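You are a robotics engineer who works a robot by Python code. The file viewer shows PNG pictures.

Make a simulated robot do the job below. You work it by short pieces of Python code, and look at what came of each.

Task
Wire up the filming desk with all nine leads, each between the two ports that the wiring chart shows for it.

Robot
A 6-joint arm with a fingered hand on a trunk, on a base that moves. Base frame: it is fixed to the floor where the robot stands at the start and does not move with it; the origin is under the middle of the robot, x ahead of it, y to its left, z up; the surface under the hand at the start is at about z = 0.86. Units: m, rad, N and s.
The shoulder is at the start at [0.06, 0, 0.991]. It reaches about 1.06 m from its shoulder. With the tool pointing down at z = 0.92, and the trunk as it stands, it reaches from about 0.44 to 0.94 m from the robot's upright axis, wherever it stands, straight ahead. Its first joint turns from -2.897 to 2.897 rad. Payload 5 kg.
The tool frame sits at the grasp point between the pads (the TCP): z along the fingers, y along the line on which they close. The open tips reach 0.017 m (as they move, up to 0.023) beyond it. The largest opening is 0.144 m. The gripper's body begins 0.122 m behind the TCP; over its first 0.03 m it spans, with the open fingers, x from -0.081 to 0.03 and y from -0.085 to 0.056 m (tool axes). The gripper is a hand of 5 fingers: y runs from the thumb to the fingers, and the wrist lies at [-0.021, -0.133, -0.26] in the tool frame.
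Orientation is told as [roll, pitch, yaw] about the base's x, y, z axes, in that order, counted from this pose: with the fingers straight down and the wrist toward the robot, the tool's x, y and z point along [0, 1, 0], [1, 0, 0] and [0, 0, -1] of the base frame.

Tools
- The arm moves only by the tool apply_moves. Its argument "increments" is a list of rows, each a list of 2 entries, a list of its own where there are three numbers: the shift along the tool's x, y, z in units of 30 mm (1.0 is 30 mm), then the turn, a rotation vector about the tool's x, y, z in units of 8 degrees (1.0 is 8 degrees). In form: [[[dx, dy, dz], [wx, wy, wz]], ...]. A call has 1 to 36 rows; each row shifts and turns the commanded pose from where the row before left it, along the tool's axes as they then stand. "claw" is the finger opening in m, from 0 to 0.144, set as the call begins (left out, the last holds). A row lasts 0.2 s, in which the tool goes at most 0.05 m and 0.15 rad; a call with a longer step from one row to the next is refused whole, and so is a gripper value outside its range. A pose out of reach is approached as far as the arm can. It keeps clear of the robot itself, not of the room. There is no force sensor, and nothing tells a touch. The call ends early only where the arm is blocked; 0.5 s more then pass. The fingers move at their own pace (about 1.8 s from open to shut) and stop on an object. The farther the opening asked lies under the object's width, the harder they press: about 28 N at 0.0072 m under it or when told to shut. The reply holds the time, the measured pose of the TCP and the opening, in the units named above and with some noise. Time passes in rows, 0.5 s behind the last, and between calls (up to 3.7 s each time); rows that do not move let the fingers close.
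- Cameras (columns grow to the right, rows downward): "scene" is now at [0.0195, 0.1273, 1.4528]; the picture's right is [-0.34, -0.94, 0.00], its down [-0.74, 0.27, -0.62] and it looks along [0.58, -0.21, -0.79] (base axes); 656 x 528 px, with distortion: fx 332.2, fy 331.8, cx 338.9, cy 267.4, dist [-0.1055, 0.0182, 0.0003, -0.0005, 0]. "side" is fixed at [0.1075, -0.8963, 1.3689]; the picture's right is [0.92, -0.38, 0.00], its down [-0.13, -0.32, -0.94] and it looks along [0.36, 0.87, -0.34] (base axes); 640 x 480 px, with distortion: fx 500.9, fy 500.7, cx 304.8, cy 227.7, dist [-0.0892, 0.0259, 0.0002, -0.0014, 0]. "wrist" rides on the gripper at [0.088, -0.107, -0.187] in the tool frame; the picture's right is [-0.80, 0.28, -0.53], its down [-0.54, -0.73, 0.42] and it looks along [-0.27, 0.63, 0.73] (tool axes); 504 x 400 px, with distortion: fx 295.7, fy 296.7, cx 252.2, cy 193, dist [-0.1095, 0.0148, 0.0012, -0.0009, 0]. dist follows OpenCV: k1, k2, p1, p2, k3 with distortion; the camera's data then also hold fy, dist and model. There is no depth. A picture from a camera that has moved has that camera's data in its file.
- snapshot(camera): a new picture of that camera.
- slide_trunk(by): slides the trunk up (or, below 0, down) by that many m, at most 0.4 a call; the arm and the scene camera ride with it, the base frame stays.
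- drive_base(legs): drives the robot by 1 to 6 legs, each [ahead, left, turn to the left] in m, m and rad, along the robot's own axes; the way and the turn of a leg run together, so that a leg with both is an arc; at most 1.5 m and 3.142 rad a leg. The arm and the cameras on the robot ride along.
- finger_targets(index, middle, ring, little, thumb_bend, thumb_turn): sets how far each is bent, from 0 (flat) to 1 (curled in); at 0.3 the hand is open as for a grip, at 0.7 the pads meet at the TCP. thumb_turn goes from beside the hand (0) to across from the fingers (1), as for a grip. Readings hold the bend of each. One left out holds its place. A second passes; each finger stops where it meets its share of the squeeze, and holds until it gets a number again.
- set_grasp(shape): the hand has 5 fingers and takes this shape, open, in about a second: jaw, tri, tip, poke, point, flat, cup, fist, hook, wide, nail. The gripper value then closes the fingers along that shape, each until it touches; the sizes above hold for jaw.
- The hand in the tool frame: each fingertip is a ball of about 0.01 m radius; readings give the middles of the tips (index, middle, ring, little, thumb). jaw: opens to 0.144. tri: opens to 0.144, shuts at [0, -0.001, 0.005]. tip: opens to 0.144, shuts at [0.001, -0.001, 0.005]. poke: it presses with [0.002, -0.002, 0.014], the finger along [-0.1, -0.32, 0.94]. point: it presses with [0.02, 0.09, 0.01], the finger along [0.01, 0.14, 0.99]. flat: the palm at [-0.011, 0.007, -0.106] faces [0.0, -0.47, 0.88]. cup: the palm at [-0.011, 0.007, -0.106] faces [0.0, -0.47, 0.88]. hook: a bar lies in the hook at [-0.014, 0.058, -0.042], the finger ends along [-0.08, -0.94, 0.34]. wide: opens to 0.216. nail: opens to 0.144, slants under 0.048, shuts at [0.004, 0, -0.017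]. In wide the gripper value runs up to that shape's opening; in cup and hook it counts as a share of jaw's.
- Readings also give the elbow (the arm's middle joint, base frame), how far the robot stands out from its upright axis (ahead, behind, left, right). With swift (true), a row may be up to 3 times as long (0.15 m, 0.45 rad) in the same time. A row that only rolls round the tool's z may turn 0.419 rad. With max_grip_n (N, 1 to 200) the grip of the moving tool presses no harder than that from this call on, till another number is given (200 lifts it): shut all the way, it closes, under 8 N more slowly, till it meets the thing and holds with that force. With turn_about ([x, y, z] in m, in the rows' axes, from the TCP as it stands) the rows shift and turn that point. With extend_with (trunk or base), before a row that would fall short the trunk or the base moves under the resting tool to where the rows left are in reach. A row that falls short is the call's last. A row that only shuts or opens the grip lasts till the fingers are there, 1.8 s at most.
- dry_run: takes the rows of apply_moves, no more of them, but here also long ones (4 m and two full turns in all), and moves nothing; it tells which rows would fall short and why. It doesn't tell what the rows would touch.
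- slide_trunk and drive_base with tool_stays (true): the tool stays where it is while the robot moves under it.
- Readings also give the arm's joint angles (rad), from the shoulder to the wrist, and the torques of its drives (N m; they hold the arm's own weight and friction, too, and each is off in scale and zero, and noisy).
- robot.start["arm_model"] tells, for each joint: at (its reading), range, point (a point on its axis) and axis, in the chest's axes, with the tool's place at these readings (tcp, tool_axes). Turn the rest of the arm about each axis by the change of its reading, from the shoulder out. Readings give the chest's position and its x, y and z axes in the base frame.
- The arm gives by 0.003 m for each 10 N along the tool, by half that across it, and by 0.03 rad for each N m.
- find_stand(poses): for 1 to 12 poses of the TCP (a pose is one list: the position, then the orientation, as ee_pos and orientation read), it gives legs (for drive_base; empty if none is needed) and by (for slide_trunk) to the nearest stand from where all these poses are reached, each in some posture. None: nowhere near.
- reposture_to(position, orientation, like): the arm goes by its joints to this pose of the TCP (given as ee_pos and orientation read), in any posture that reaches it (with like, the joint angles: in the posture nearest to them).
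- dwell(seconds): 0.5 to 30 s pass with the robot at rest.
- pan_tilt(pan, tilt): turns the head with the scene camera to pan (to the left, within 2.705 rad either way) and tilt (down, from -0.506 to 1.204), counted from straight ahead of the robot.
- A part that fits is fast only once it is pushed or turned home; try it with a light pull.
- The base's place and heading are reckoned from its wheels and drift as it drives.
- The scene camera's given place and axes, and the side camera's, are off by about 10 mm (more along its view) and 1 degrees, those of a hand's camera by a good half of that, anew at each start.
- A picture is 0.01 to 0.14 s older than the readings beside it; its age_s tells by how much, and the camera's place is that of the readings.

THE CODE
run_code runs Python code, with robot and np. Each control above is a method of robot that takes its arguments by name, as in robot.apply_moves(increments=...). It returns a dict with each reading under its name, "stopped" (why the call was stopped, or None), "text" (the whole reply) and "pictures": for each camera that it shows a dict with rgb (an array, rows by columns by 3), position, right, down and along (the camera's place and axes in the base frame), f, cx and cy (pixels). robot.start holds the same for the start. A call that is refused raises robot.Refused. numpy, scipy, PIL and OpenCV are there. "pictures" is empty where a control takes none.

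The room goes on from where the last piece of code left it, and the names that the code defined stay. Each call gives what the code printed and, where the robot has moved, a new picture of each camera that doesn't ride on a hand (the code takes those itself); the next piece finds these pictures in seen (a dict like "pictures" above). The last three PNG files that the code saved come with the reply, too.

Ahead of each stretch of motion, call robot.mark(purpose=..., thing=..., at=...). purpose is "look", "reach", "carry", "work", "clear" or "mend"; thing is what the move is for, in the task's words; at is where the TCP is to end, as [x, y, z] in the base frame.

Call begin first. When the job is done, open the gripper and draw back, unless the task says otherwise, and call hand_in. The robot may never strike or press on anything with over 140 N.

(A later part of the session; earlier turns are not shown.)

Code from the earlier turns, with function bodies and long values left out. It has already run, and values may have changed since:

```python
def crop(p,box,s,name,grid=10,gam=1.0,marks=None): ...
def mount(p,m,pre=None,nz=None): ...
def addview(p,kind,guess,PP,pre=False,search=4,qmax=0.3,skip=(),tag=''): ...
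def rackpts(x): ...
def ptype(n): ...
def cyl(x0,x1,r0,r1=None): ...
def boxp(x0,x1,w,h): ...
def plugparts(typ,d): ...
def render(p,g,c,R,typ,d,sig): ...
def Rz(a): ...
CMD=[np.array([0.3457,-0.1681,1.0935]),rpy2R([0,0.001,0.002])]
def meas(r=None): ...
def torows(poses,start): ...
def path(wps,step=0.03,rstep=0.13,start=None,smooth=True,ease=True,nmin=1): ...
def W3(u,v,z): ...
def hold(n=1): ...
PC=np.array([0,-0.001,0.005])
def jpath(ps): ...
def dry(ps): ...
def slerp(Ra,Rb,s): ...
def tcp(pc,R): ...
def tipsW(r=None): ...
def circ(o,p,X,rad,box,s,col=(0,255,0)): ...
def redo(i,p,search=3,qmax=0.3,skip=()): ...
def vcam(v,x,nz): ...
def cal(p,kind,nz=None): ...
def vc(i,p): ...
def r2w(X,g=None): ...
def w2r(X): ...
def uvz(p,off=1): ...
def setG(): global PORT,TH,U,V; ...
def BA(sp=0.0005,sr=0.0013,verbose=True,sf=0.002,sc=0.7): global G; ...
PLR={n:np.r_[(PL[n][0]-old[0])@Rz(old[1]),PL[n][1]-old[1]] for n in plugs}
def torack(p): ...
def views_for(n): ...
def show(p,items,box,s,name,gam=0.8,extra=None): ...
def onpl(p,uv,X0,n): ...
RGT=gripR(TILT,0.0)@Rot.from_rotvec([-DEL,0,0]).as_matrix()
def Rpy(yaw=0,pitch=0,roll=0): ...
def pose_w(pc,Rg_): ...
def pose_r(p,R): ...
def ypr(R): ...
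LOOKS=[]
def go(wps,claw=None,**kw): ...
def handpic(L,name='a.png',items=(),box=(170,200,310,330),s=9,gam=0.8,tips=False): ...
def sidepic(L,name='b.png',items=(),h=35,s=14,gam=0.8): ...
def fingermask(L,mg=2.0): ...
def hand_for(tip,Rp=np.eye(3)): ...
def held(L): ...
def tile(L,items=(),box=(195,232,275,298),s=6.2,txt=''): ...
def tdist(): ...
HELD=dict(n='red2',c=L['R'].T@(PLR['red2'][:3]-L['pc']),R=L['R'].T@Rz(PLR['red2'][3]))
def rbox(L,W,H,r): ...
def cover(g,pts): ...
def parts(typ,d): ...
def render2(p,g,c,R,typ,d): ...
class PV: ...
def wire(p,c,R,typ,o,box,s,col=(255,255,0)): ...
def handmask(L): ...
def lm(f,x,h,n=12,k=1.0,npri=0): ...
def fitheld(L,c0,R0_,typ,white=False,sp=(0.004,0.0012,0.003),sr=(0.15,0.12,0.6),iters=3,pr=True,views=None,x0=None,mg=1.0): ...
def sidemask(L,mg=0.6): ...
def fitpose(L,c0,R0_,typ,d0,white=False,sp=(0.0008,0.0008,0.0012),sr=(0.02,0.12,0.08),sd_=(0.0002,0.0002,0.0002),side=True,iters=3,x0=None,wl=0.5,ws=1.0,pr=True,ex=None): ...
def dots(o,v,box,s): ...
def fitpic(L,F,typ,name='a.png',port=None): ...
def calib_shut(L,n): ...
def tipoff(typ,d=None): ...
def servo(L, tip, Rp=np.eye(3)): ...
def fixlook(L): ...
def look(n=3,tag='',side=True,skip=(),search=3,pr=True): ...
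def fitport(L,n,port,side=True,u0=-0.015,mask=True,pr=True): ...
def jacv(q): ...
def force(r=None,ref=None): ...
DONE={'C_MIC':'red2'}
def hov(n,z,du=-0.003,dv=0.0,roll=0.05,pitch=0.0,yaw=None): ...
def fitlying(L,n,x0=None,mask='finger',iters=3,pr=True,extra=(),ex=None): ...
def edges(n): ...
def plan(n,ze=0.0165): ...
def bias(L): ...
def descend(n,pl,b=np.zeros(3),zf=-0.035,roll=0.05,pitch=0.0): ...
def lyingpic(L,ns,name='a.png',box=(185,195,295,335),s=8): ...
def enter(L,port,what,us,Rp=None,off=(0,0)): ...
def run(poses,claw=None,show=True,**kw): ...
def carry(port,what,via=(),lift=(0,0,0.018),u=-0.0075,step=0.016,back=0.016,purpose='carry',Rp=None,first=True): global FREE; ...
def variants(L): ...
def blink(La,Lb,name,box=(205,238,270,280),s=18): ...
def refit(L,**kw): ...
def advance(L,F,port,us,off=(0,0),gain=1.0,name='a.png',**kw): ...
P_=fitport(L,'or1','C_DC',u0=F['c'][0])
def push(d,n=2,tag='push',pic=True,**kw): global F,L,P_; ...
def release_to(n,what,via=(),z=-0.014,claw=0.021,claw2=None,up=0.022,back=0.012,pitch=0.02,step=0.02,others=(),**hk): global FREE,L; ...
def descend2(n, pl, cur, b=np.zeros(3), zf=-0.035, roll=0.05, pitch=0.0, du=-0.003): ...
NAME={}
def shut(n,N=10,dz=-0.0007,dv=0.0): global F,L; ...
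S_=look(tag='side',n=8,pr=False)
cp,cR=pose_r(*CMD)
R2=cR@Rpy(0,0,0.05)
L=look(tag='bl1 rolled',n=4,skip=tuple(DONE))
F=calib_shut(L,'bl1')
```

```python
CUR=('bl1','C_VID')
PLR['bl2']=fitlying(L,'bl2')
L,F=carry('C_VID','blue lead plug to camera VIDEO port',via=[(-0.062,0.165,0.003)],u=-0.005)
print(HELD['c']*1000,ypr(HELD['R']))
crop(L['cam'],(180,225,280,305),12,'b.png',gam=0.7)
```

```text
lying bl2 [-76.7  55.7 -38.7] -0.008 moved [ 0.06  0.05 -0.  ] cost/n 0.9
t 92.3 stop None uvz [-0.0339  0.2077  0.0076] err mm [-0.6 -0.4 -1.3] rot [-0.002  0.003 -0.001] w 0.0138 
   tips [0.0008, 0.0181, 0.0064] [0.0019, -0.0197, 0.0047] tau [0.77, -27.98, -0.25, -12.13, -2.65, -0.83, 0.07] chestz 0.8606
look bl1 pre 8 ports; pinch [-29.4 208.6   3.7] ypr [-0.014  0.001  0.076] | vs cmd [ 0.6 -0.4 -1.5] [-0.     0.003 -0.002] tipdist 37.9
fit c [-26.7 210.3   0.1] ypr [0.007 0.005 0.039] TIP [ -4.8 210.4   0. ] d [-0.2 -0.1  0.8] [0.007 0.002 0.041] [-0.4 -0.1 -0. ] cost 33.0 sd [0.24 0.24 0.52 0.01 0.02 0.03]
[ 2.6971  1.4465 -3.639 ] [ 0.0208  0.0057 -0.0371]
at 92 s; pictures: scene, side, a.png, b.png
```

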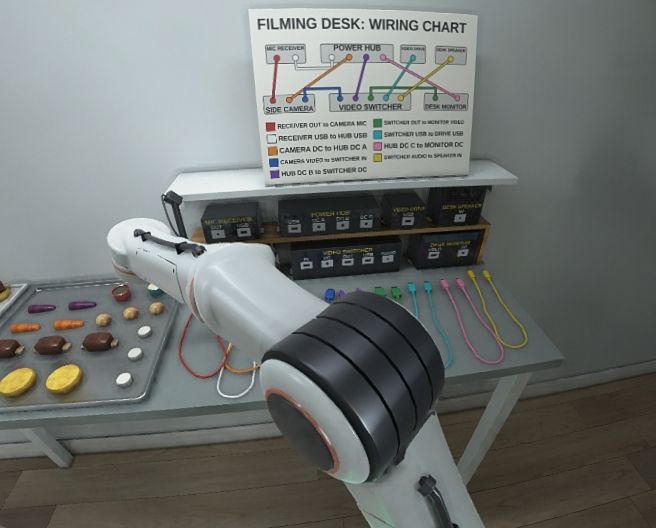

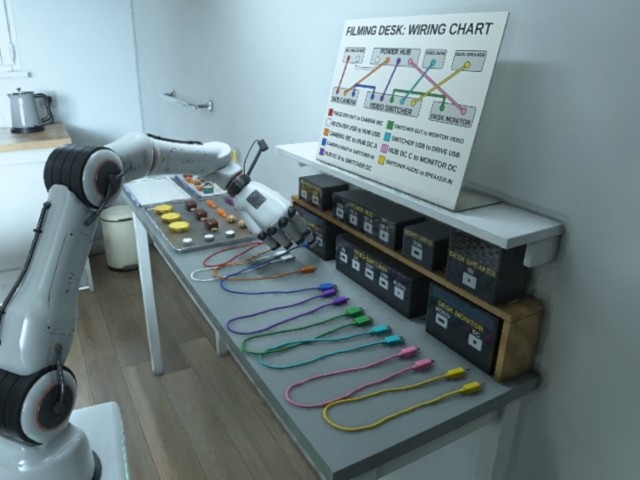

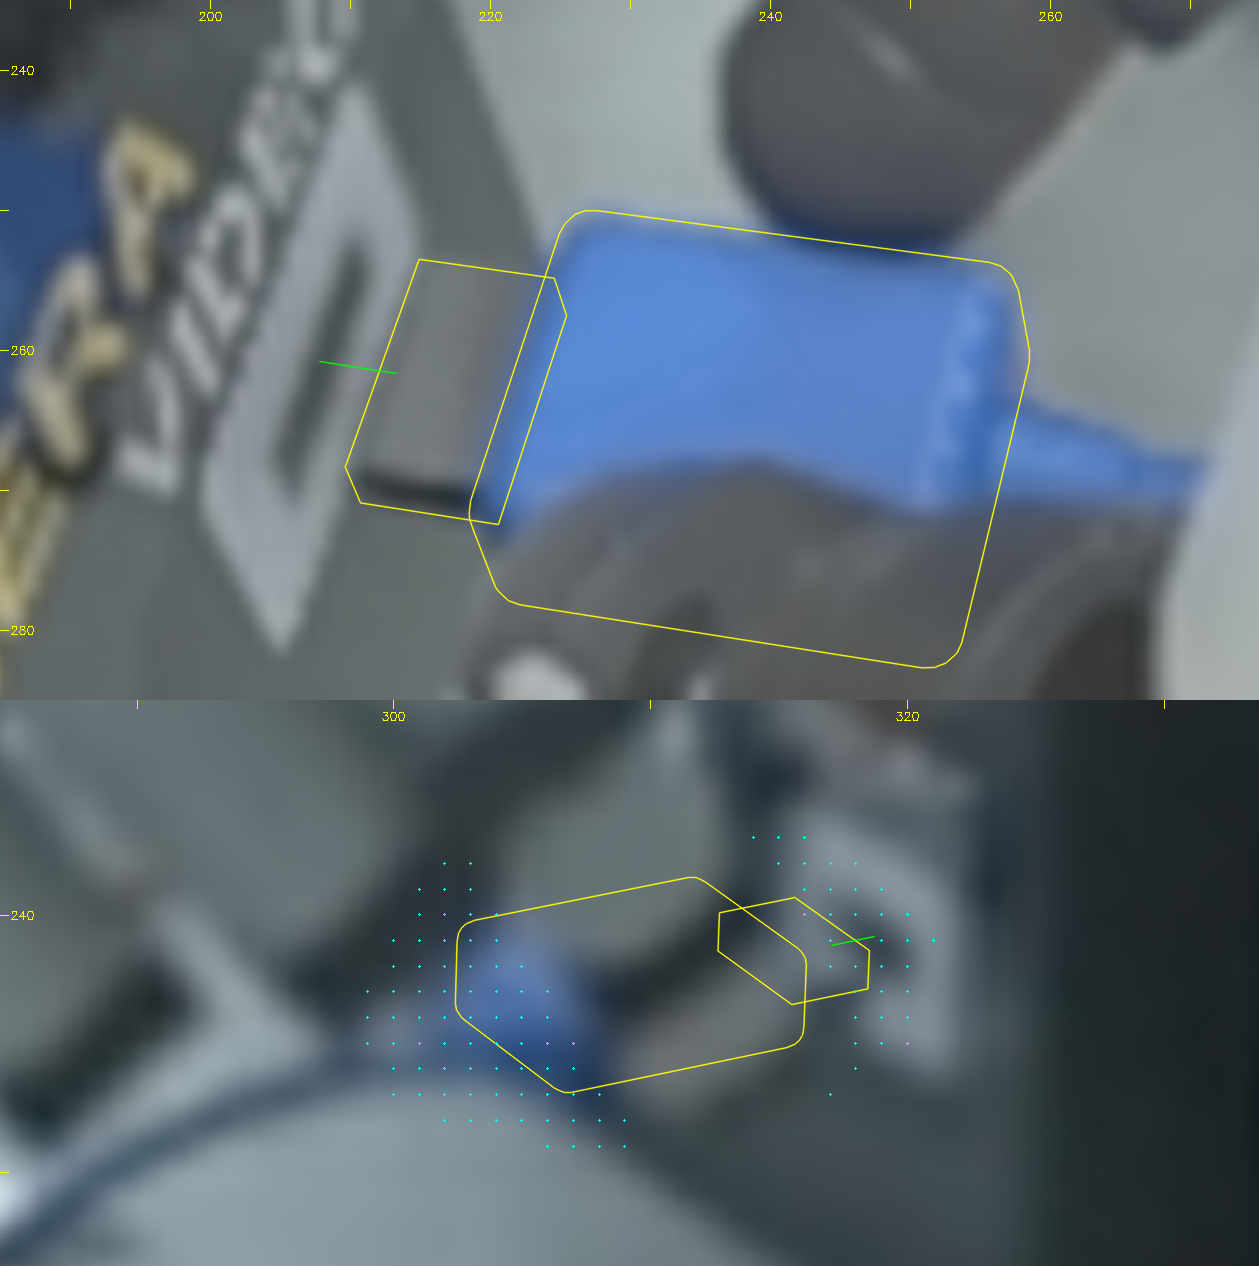

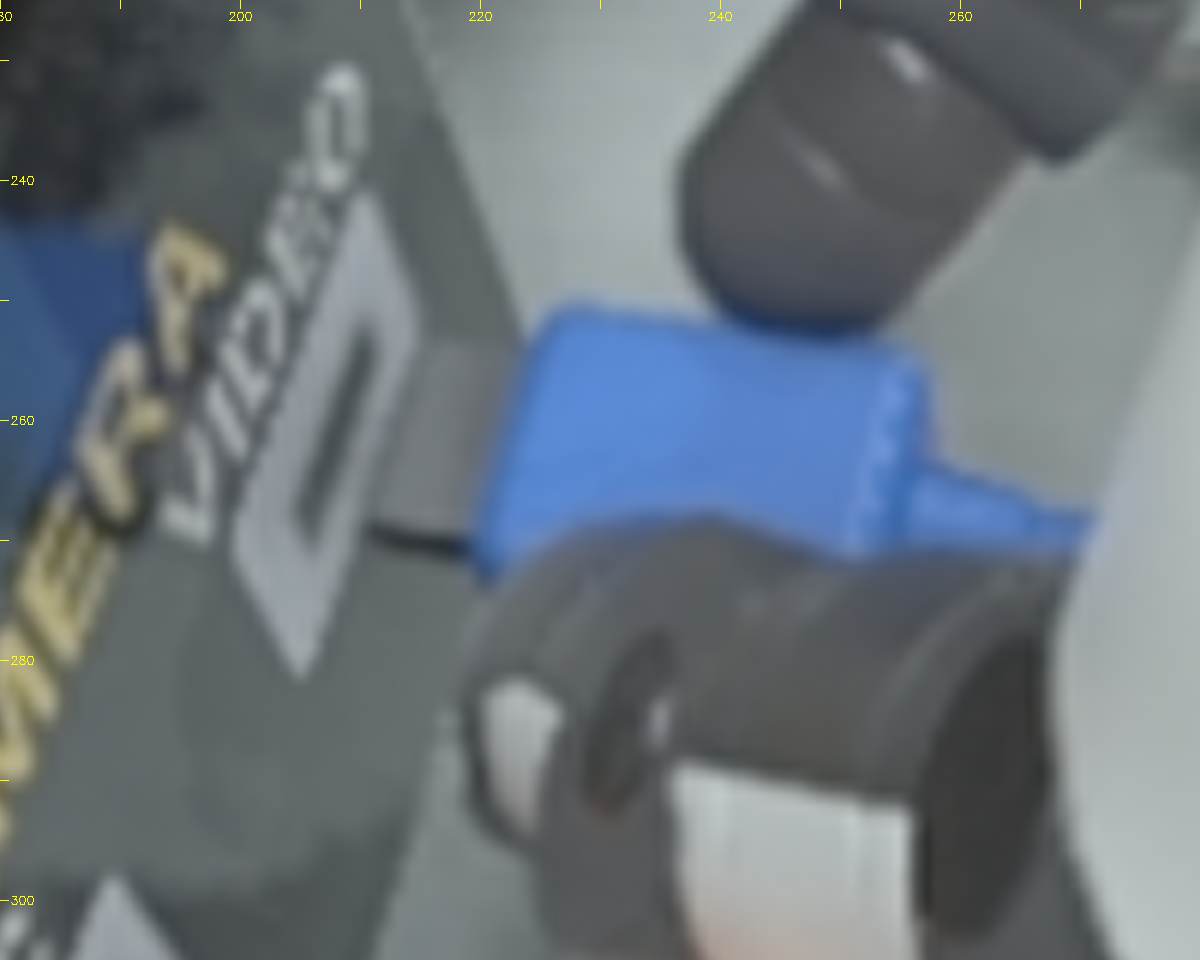

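```python
def feed(d,us,tag='feed',pic=True,**kw):
    # d: sideways and upward correction in mm; us: forward steps in mm from the present command
    global L,F,P_
    cp,cR=pose_r(*CMD)
    run([pose_w(cp+np.array([u,d[0],d[1]])/1000,cR) for u in us],show=False,**kw)
    L=look(tag=CUR[0]+' '+tag,n=4,skip=tuple(DONE)+(CUR[1],));print('force',force(),'cmd',(L['cmd'][0]*1000).round(1))
    F=refit(L,sp=(0.002,0.0003,0.0004));P_=F
    if pic: fitpic(L,F,ptype(CUR[0]),port=CUR[1])
feed((0.1,0.4),(2.5,4.5,5.8))
crop(L['cam'],(195,235,245,285),20,'b.png',gam=0.7)
```

```text
look bl1 feed 7 ports; pinch [-24.1 208.7   4.7] ypr [-0.014  0.001  0.075] | vs cmd [ 0.1 -0.4 -0.9] [-0.     0.003 -0.003] tipdist 36.5
force [ 2.2  0.1 -0.5] cmd [-24.2 209.1   5.6]
fit c [-21.6 210.3   0.6] ypr [ 0.003 -0.028  0.013] TIP [  0.3 210.4   1.2] d [-0.5 -0.1  0.1] [ 0.003 -0.031  0.016] [-0.3 -0.1  0. ] cost 24.5 sd [0.23 0.21 0.33 0.01 0.03 0.04]
at 93 s; pictures: scene, side, a.png, b.png
```

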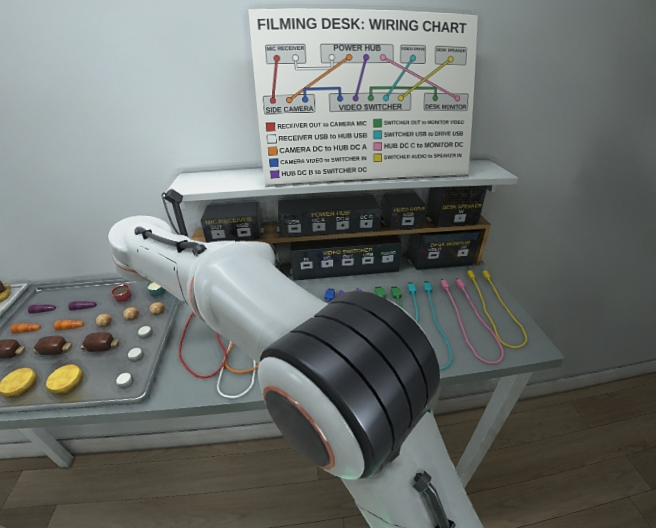

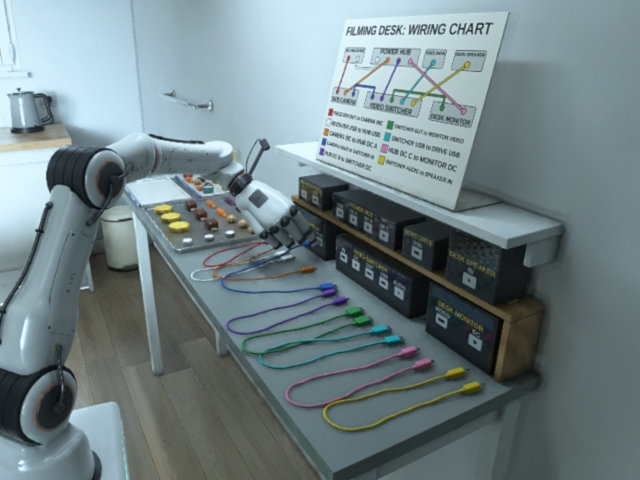

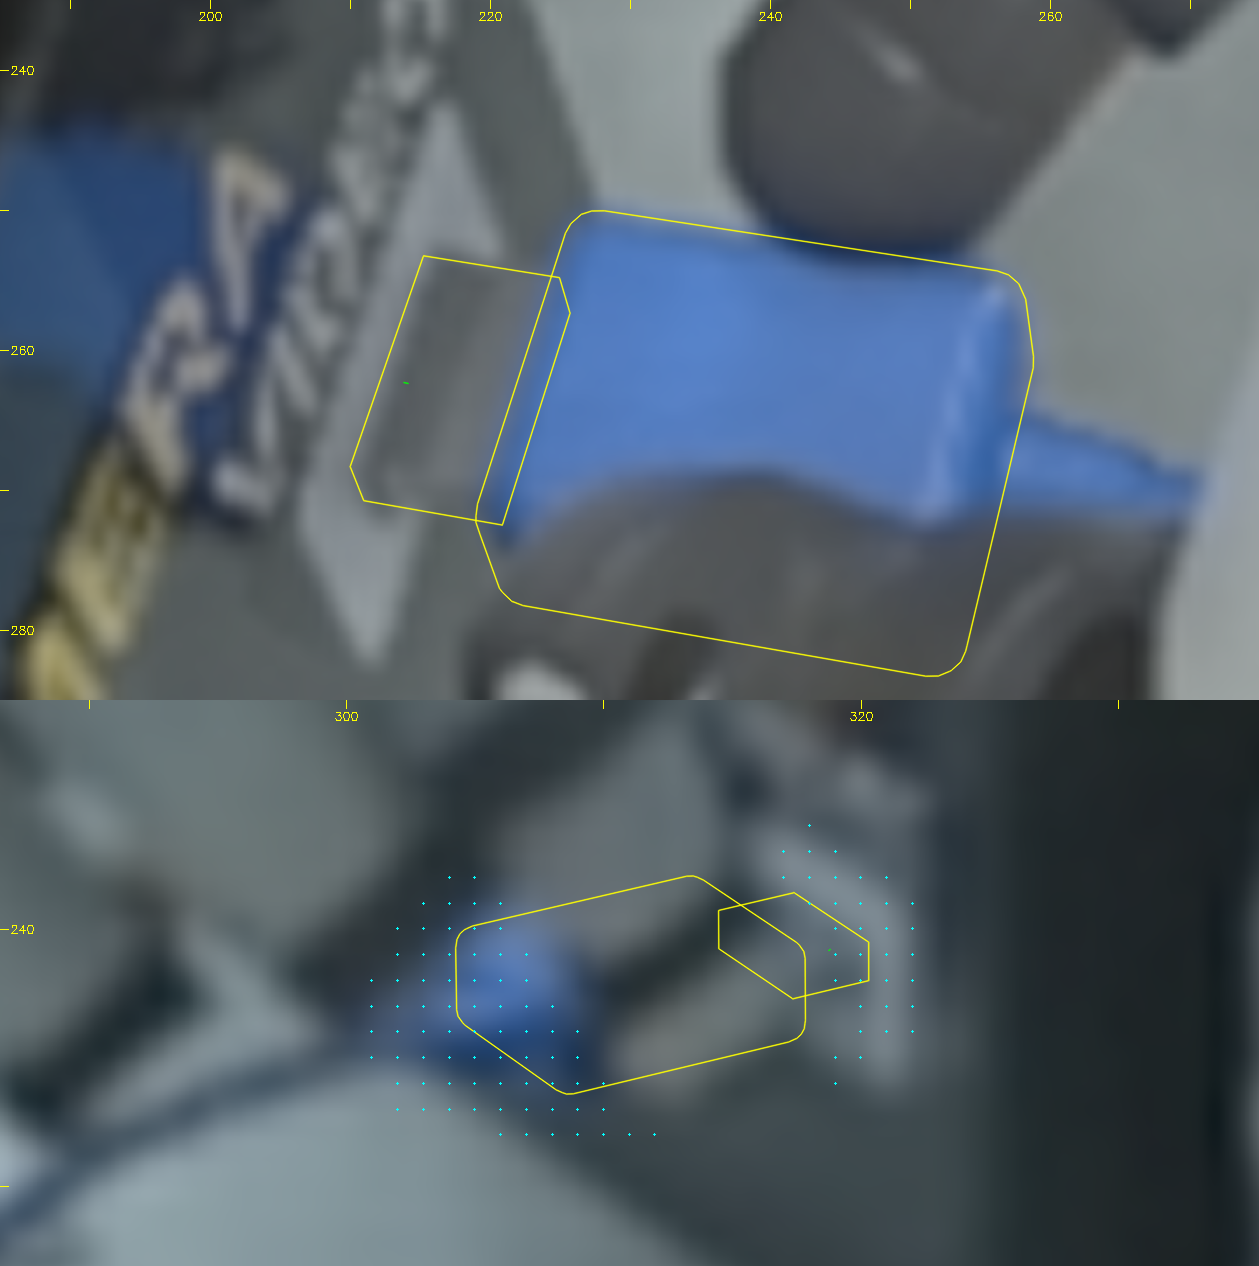

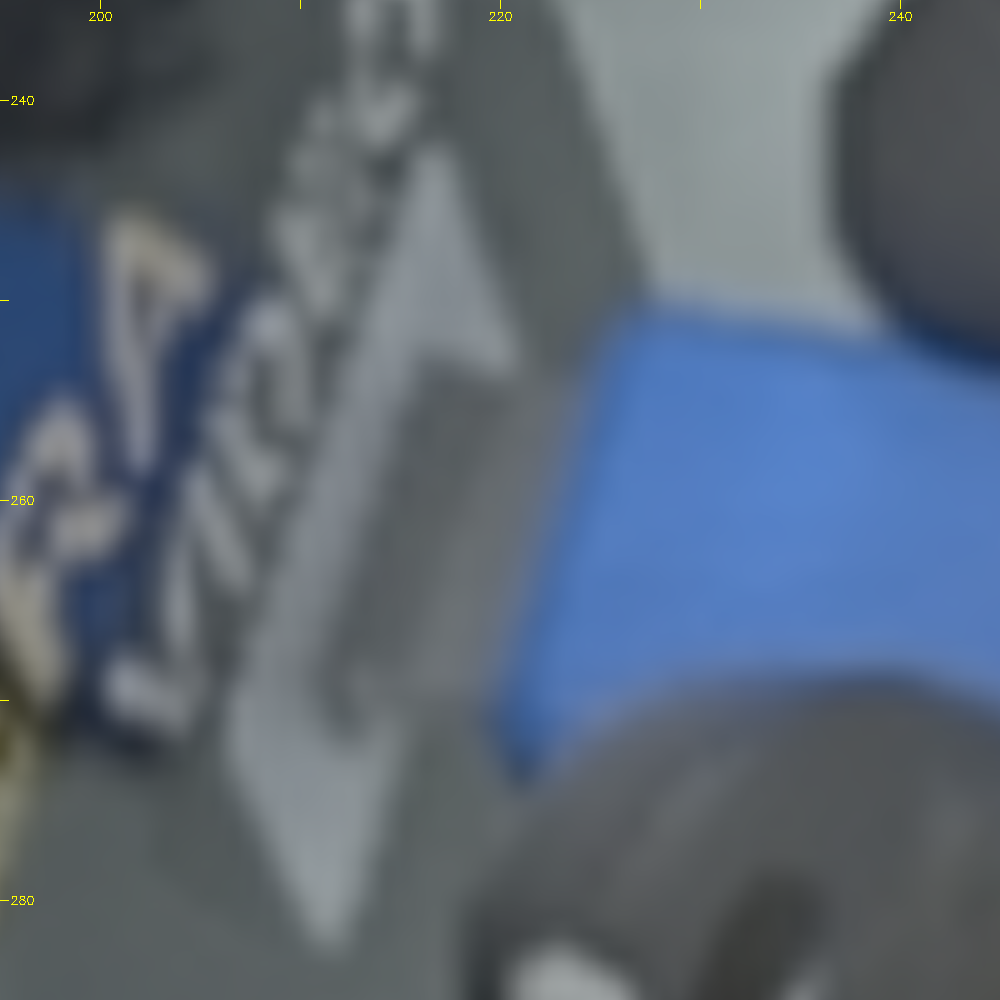

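```python
robot.mark(purpose='work',thing='press blue plug into camera VIDEO port',at=pose_w(pose_r(*CMD)[0]+[0.008,0,0],pose_r(*CMD)[1])[0].tolist())
push((3,0.2,-0.4),n=2,claw=0.0,max_grip_n=14)
```

```text
look bl1 push 7 ports; pinch [-22.8 209.    4.4] ypr [-0.015  0.001  0.076] | vs cmd [-1.6 -0.2 -0.8] [-0.001  0.003 -0.003] tipdist 34.3
force [ 5.2  0.1 -1.5] cmd [-21.2 209.3   5.2]
in port C_VID gap mm 6.9 ypr [ 0.01  -0.035  0.02 ] off [ 0.1 -0. ] cost 18.2
plug in hand mm [ 2.2  0.9 -4.9]
at 94 s; pictures: scene, side, a.png
```

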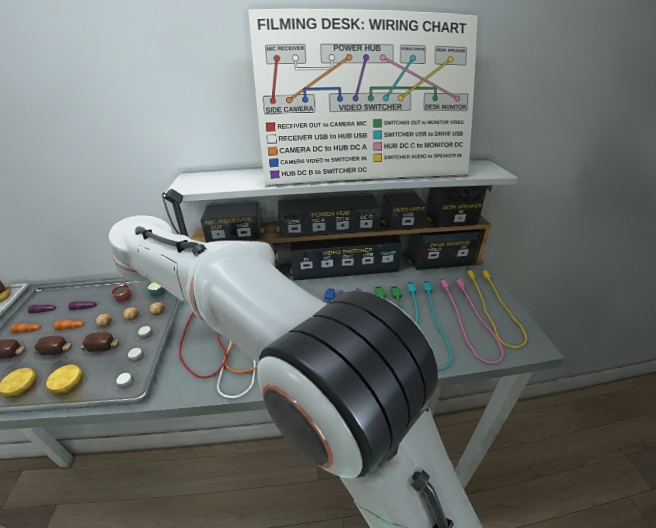

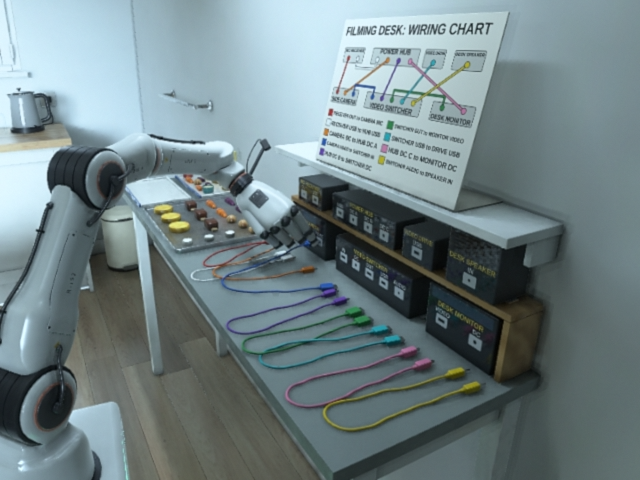

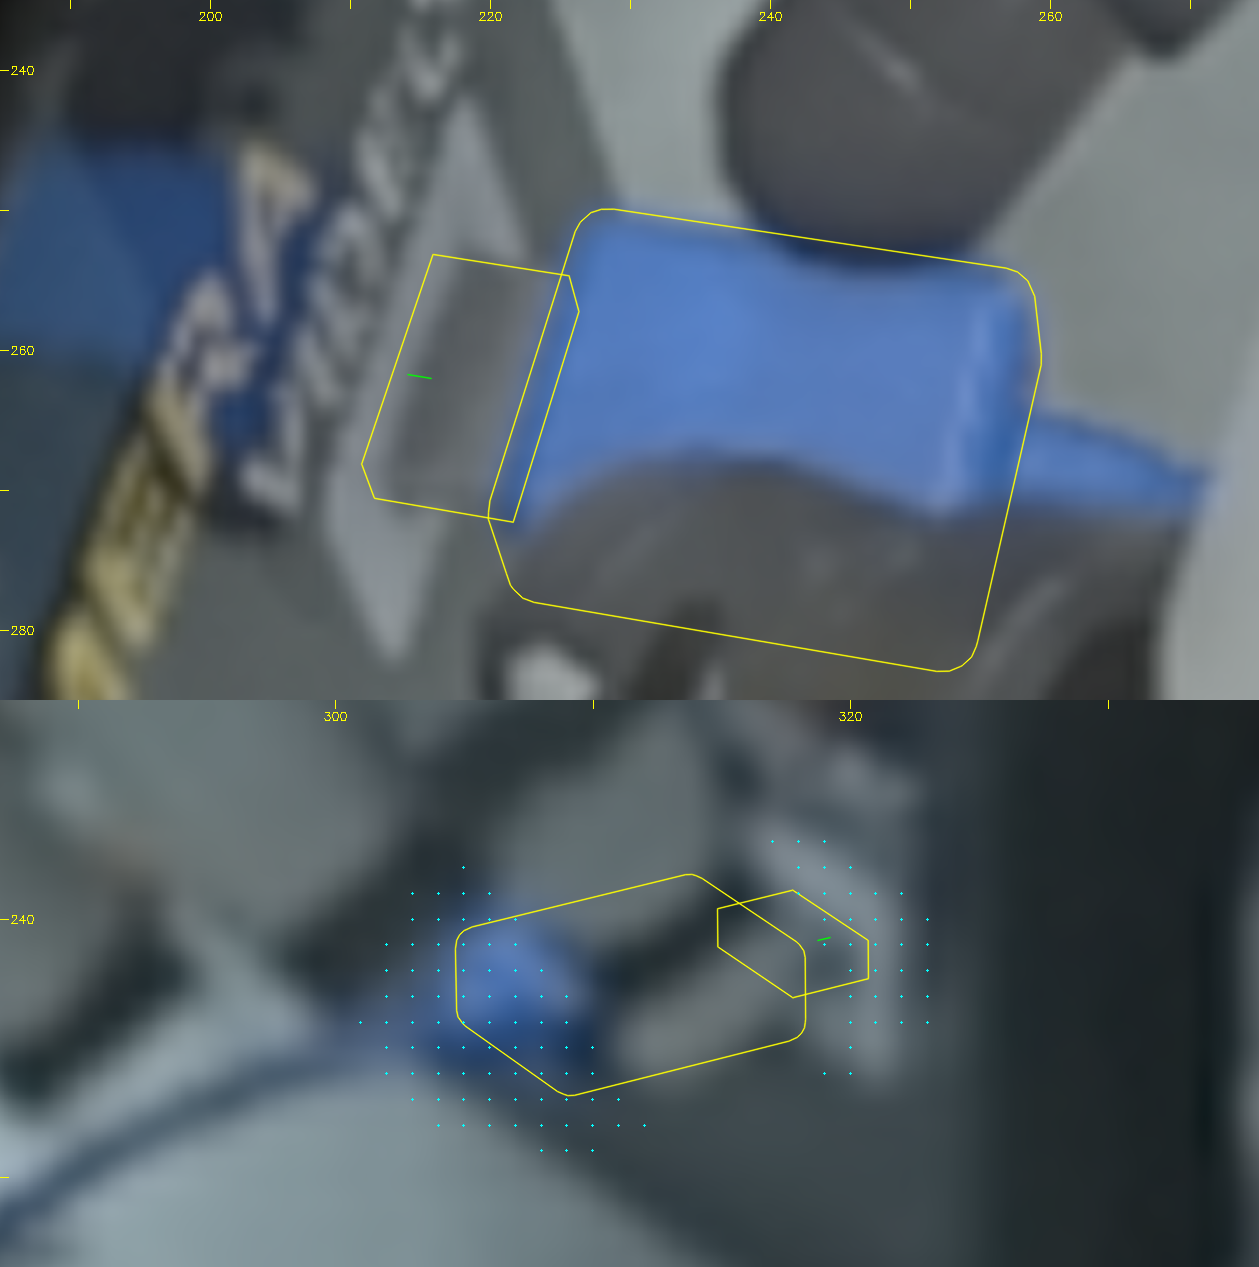

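```python
push((4,0.1,0.0),n=2,claw=0.0,max_grip_n=16)
```

```text
look bl1 push 8 ports; pinch [-21.3 209.3   5.5] ypr [-0.017  0.002  0.077] | vs cmd [-4.1 -0.   0.3] [-0.003  0.004 -0.002] tipdist 35.0
force [ 9.8  1.4 -1.9] cmd [-17.2 209.4   5.2]
in port C_VID gap mm 6.32 ypr [0.011 0.007 0.006] off [0.1 0.1] cost 16.3
plug in hand mm [ 1.3  0.6 -5.3]
at 95 s; pictures: scene, side, a.png
```

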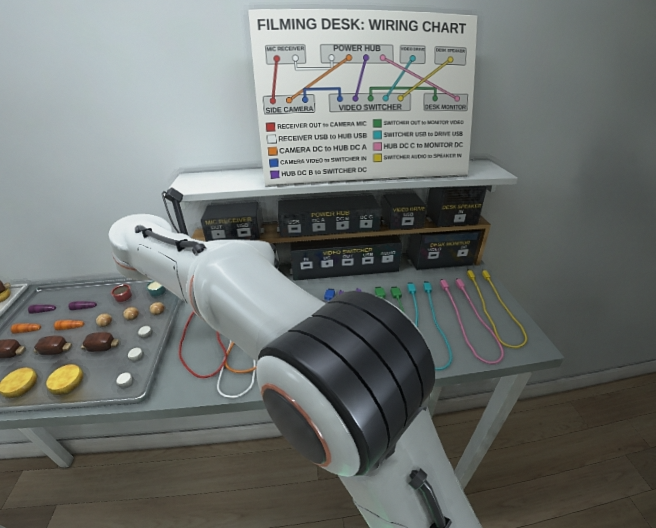

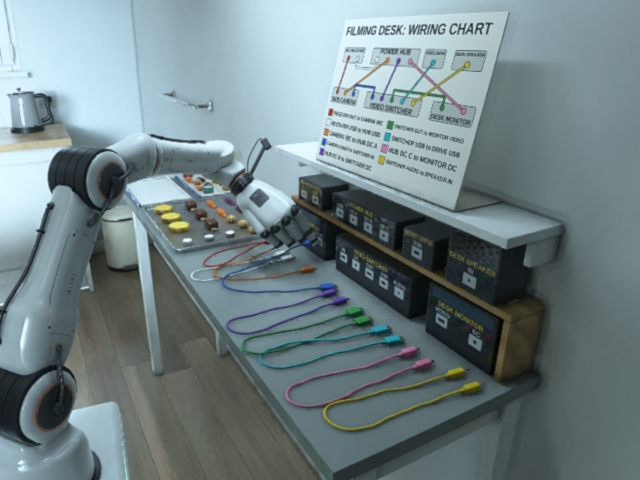

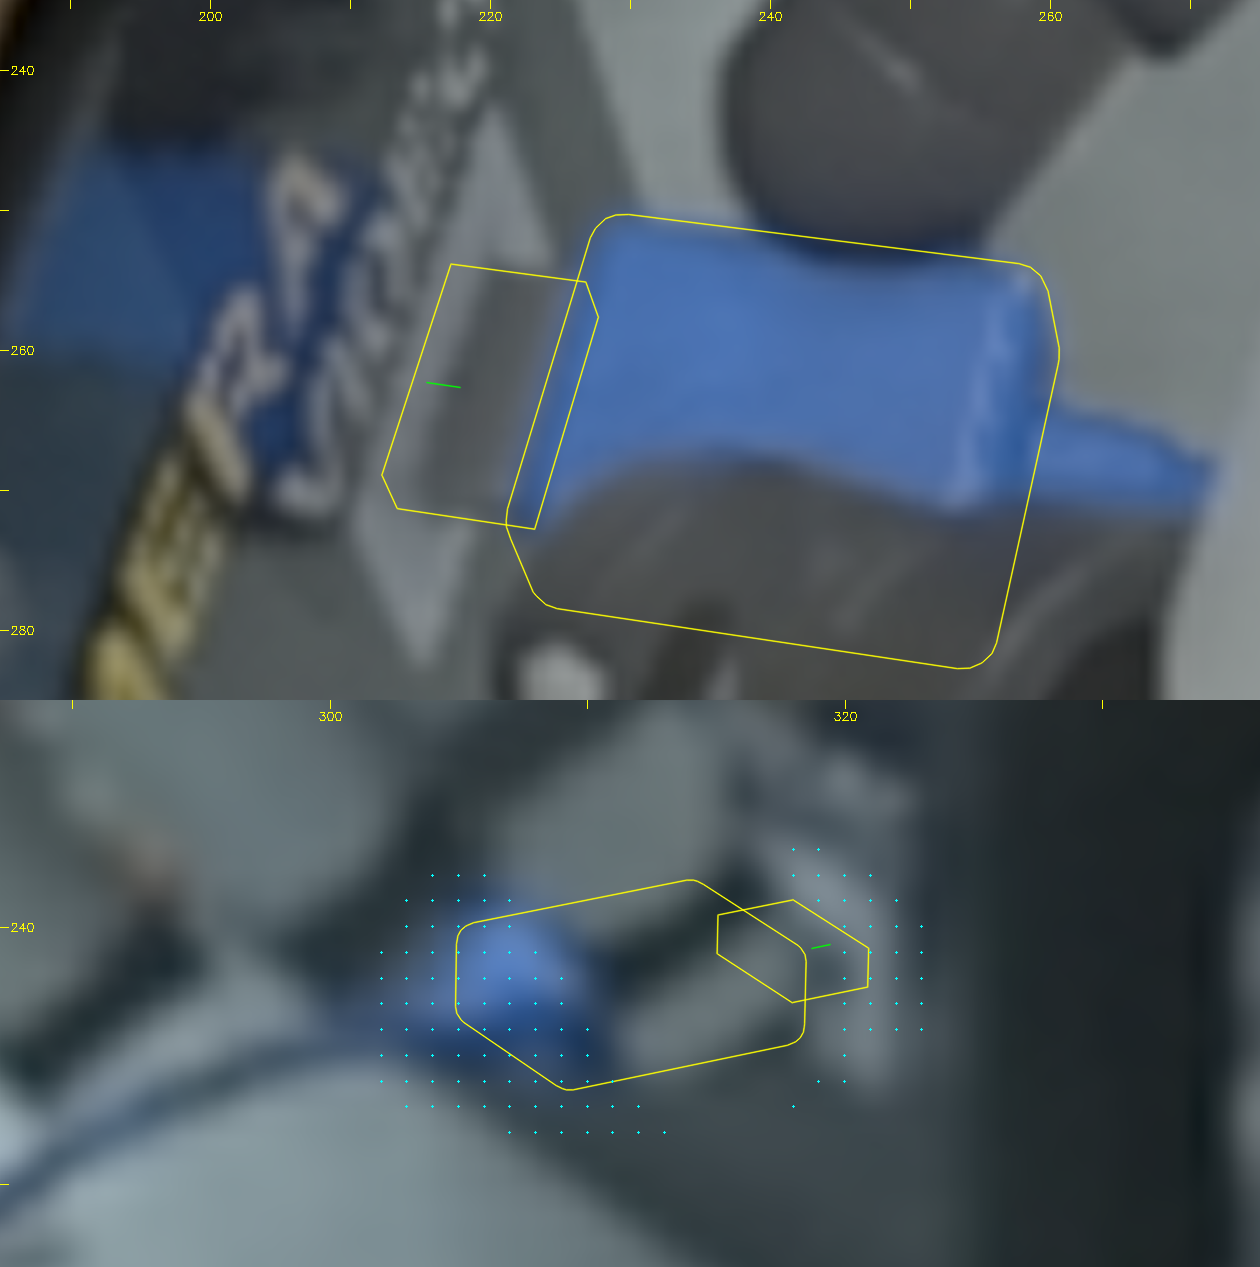

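```python
push((2.5,0.0,-0.7),n=2,claw=0.0,max_grip_n=20)
```

```text
look bl1 push 6 ports; pinch [-19.3 209.7   5.4] ypr [-0.017  0.003  0.078] | vs cmd [-4.6  0.4  0.9] [-0.003  0.005 -0.001] tipdist 35.1
force [13.2  1.9 -2.8] cmd [-14.7 209.4   4.5]
in port C_VID gap mm 4.56 ypr [ 0.003 -0.001  0.005] off [ 0.2 -0. ] cost 21.7
plug in hand mm [ 1.   0.4 -5.4]
at 95 s; pictures: scene, side, a.png
```

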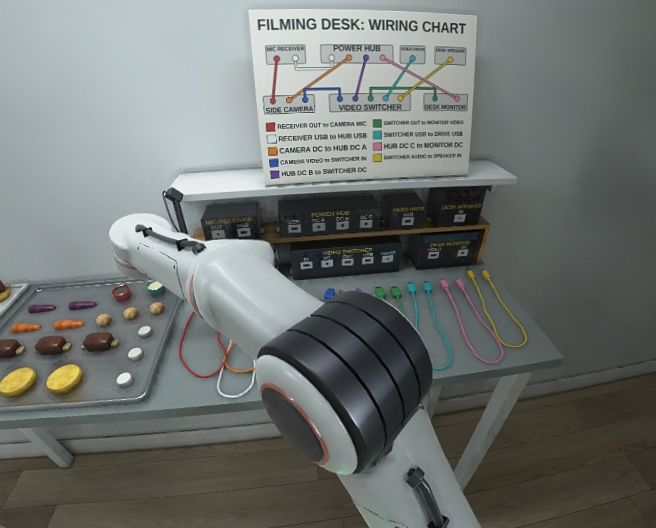

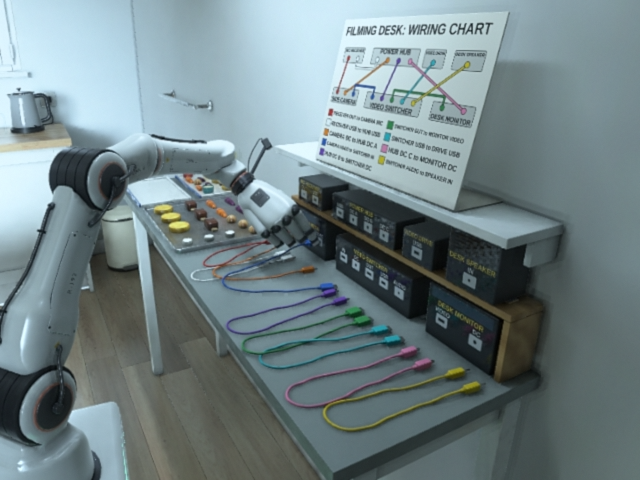

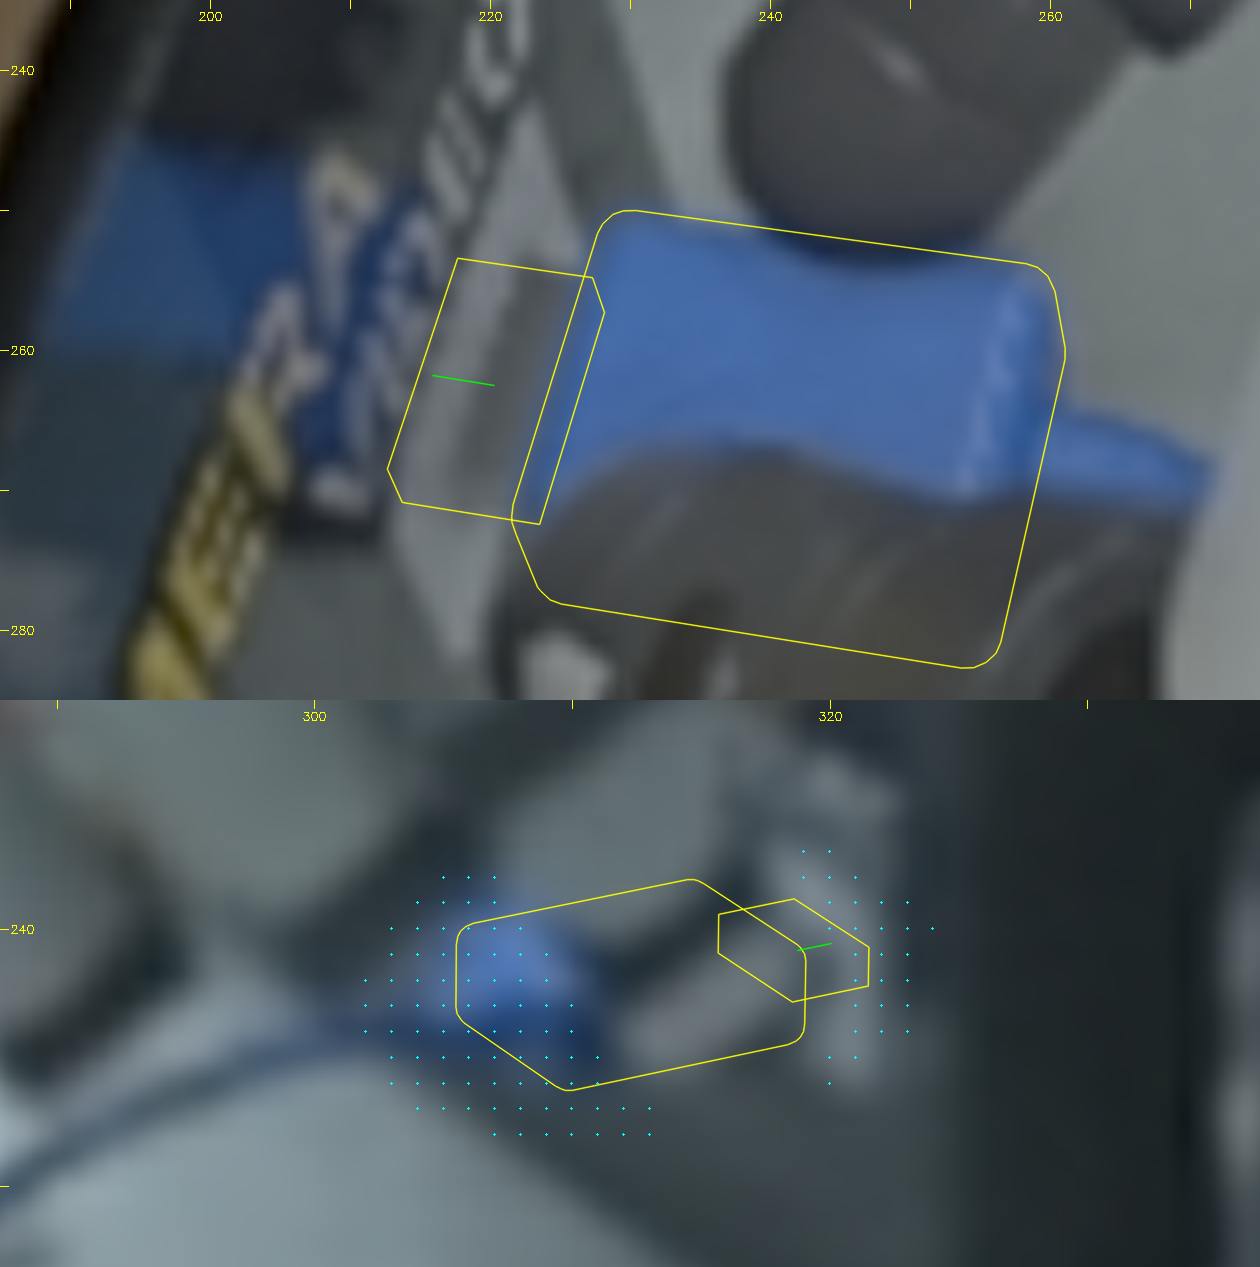

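```python
push((6,-0.1,-0.3),n=3,claw=0.0,max_grip_n=22)
```

```text
look bl1 push 6 ports; pinch [-13.5 209.8   6.1] ypr [-0.018  0.002  0.078] | vs cmd [-4.8  0.5  1.9] [-0.004  0.004 -0.   ] tipdist 33.6
force [14.3  0.8 -4.9] cmd [ -8.7 209.3   4.2]
in port C_VID gap mm 0.38 ypr [ 0.012 -0.001  0.017] off [ 0.2 -0.1] cost 47.6
plug in hand mm [-0.6  0.3 -6.2]
at 96 s; pictures: scene, side, a.png
```

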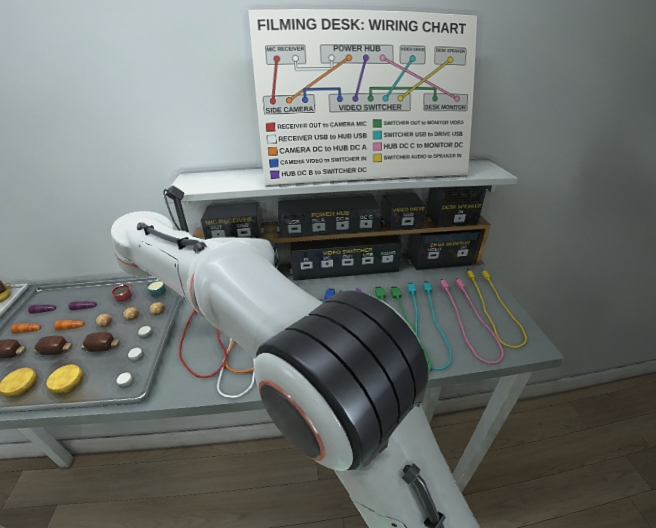

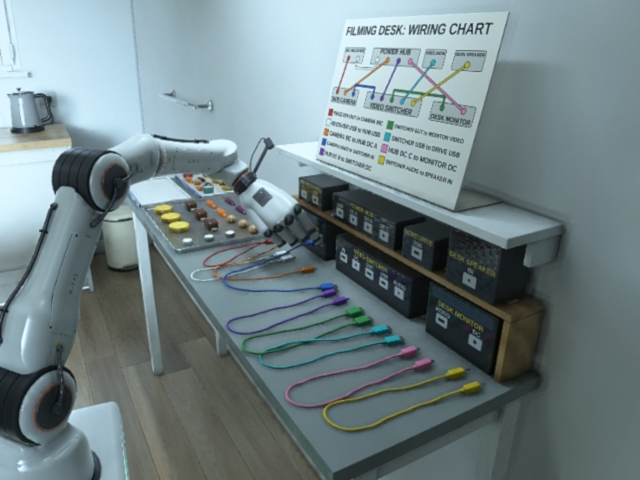

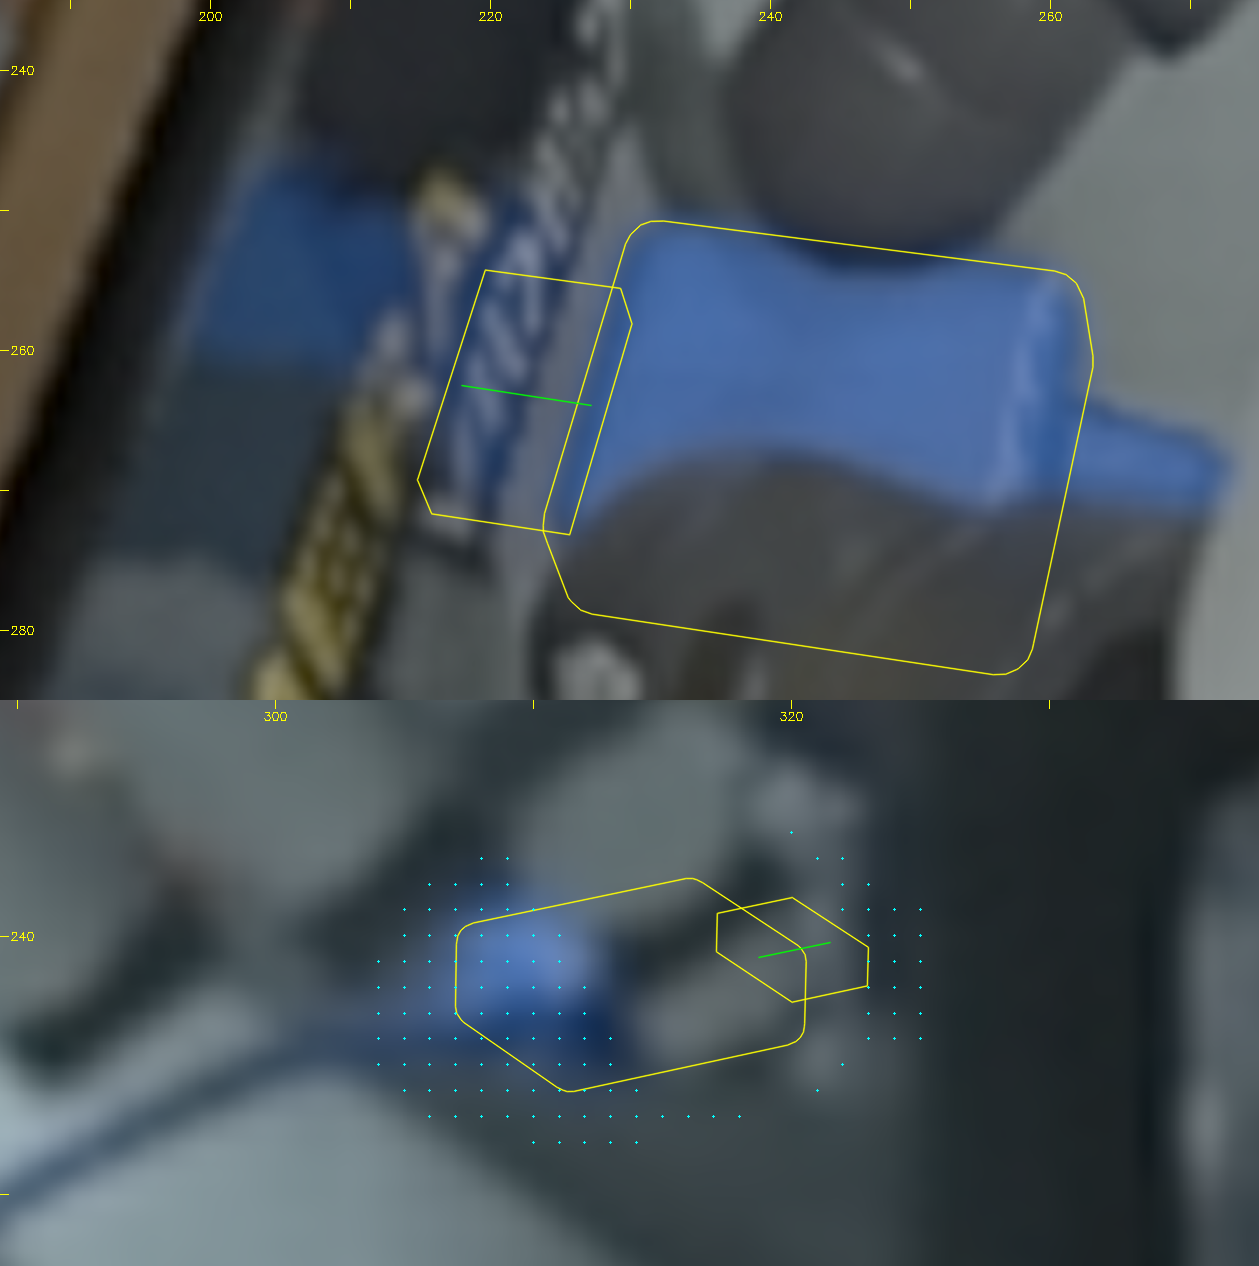

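```python
def pull(back=None,F_=-3.5,dz=None):
    # back off from the pressing state to a light pull
    f=force()[0];d=-( (f-F_)/2.6+3.0) if back is None else -back
    cp,cR=pose_r(*CMD)
    robot.mark(purpose='work',thing='light pull on '+NAME[CUR[0]]+' in '+CUR[1],at=pose_w(cp+[d/1000,0,0],cR)[0].tolist())
    push((d,0.2,(L['pc'][2]-cp[2])*1000+0.6 if dz is None else dz),n=3,tag='pull')
push((1.6,0,-0.4),n=1,pic=False)
if P_['gap']<0.0008: pull(back=10.0)
```

```text
look bl1 push 5 ports; pinch [-13.2 210.    6.2] ypr [-0.018  0.001  0.079] | vs cmd [-6.2  0.7  2.4] [-0.004  0.003  0.001] tipdist 33.6
force [17.6  1.8 -6.4] cmd [ -7.1 209.3   3.8]
in port C_VID gap mm 0.32 ypr [ 0.011 -0.004  0.012] off [ 0.2 -0. ] cost 45.1
plug in hand mm [-0.8  0.  -6.3]
look bl1 pull 6 ports; pinch [-15.3 209.9   6. ] ypr [-0.014 -0.002  0.076] | vs cmd [ 1.8  0.4 -0.7] [-0.     0.    -0.002] tipdist 34.3
force [-2.7  0.8 -0.8] cmd [-17.1 209.5   6.8]
in port C_VID gap mm 0.19 ypr [-0.008 -0.03   0.047] off [ 0.3 -0.1] cost 56.2
plug in hand mm [ 1.4  0.6 -6.5]
at 97 s; pictures: scene, side, a.png
```

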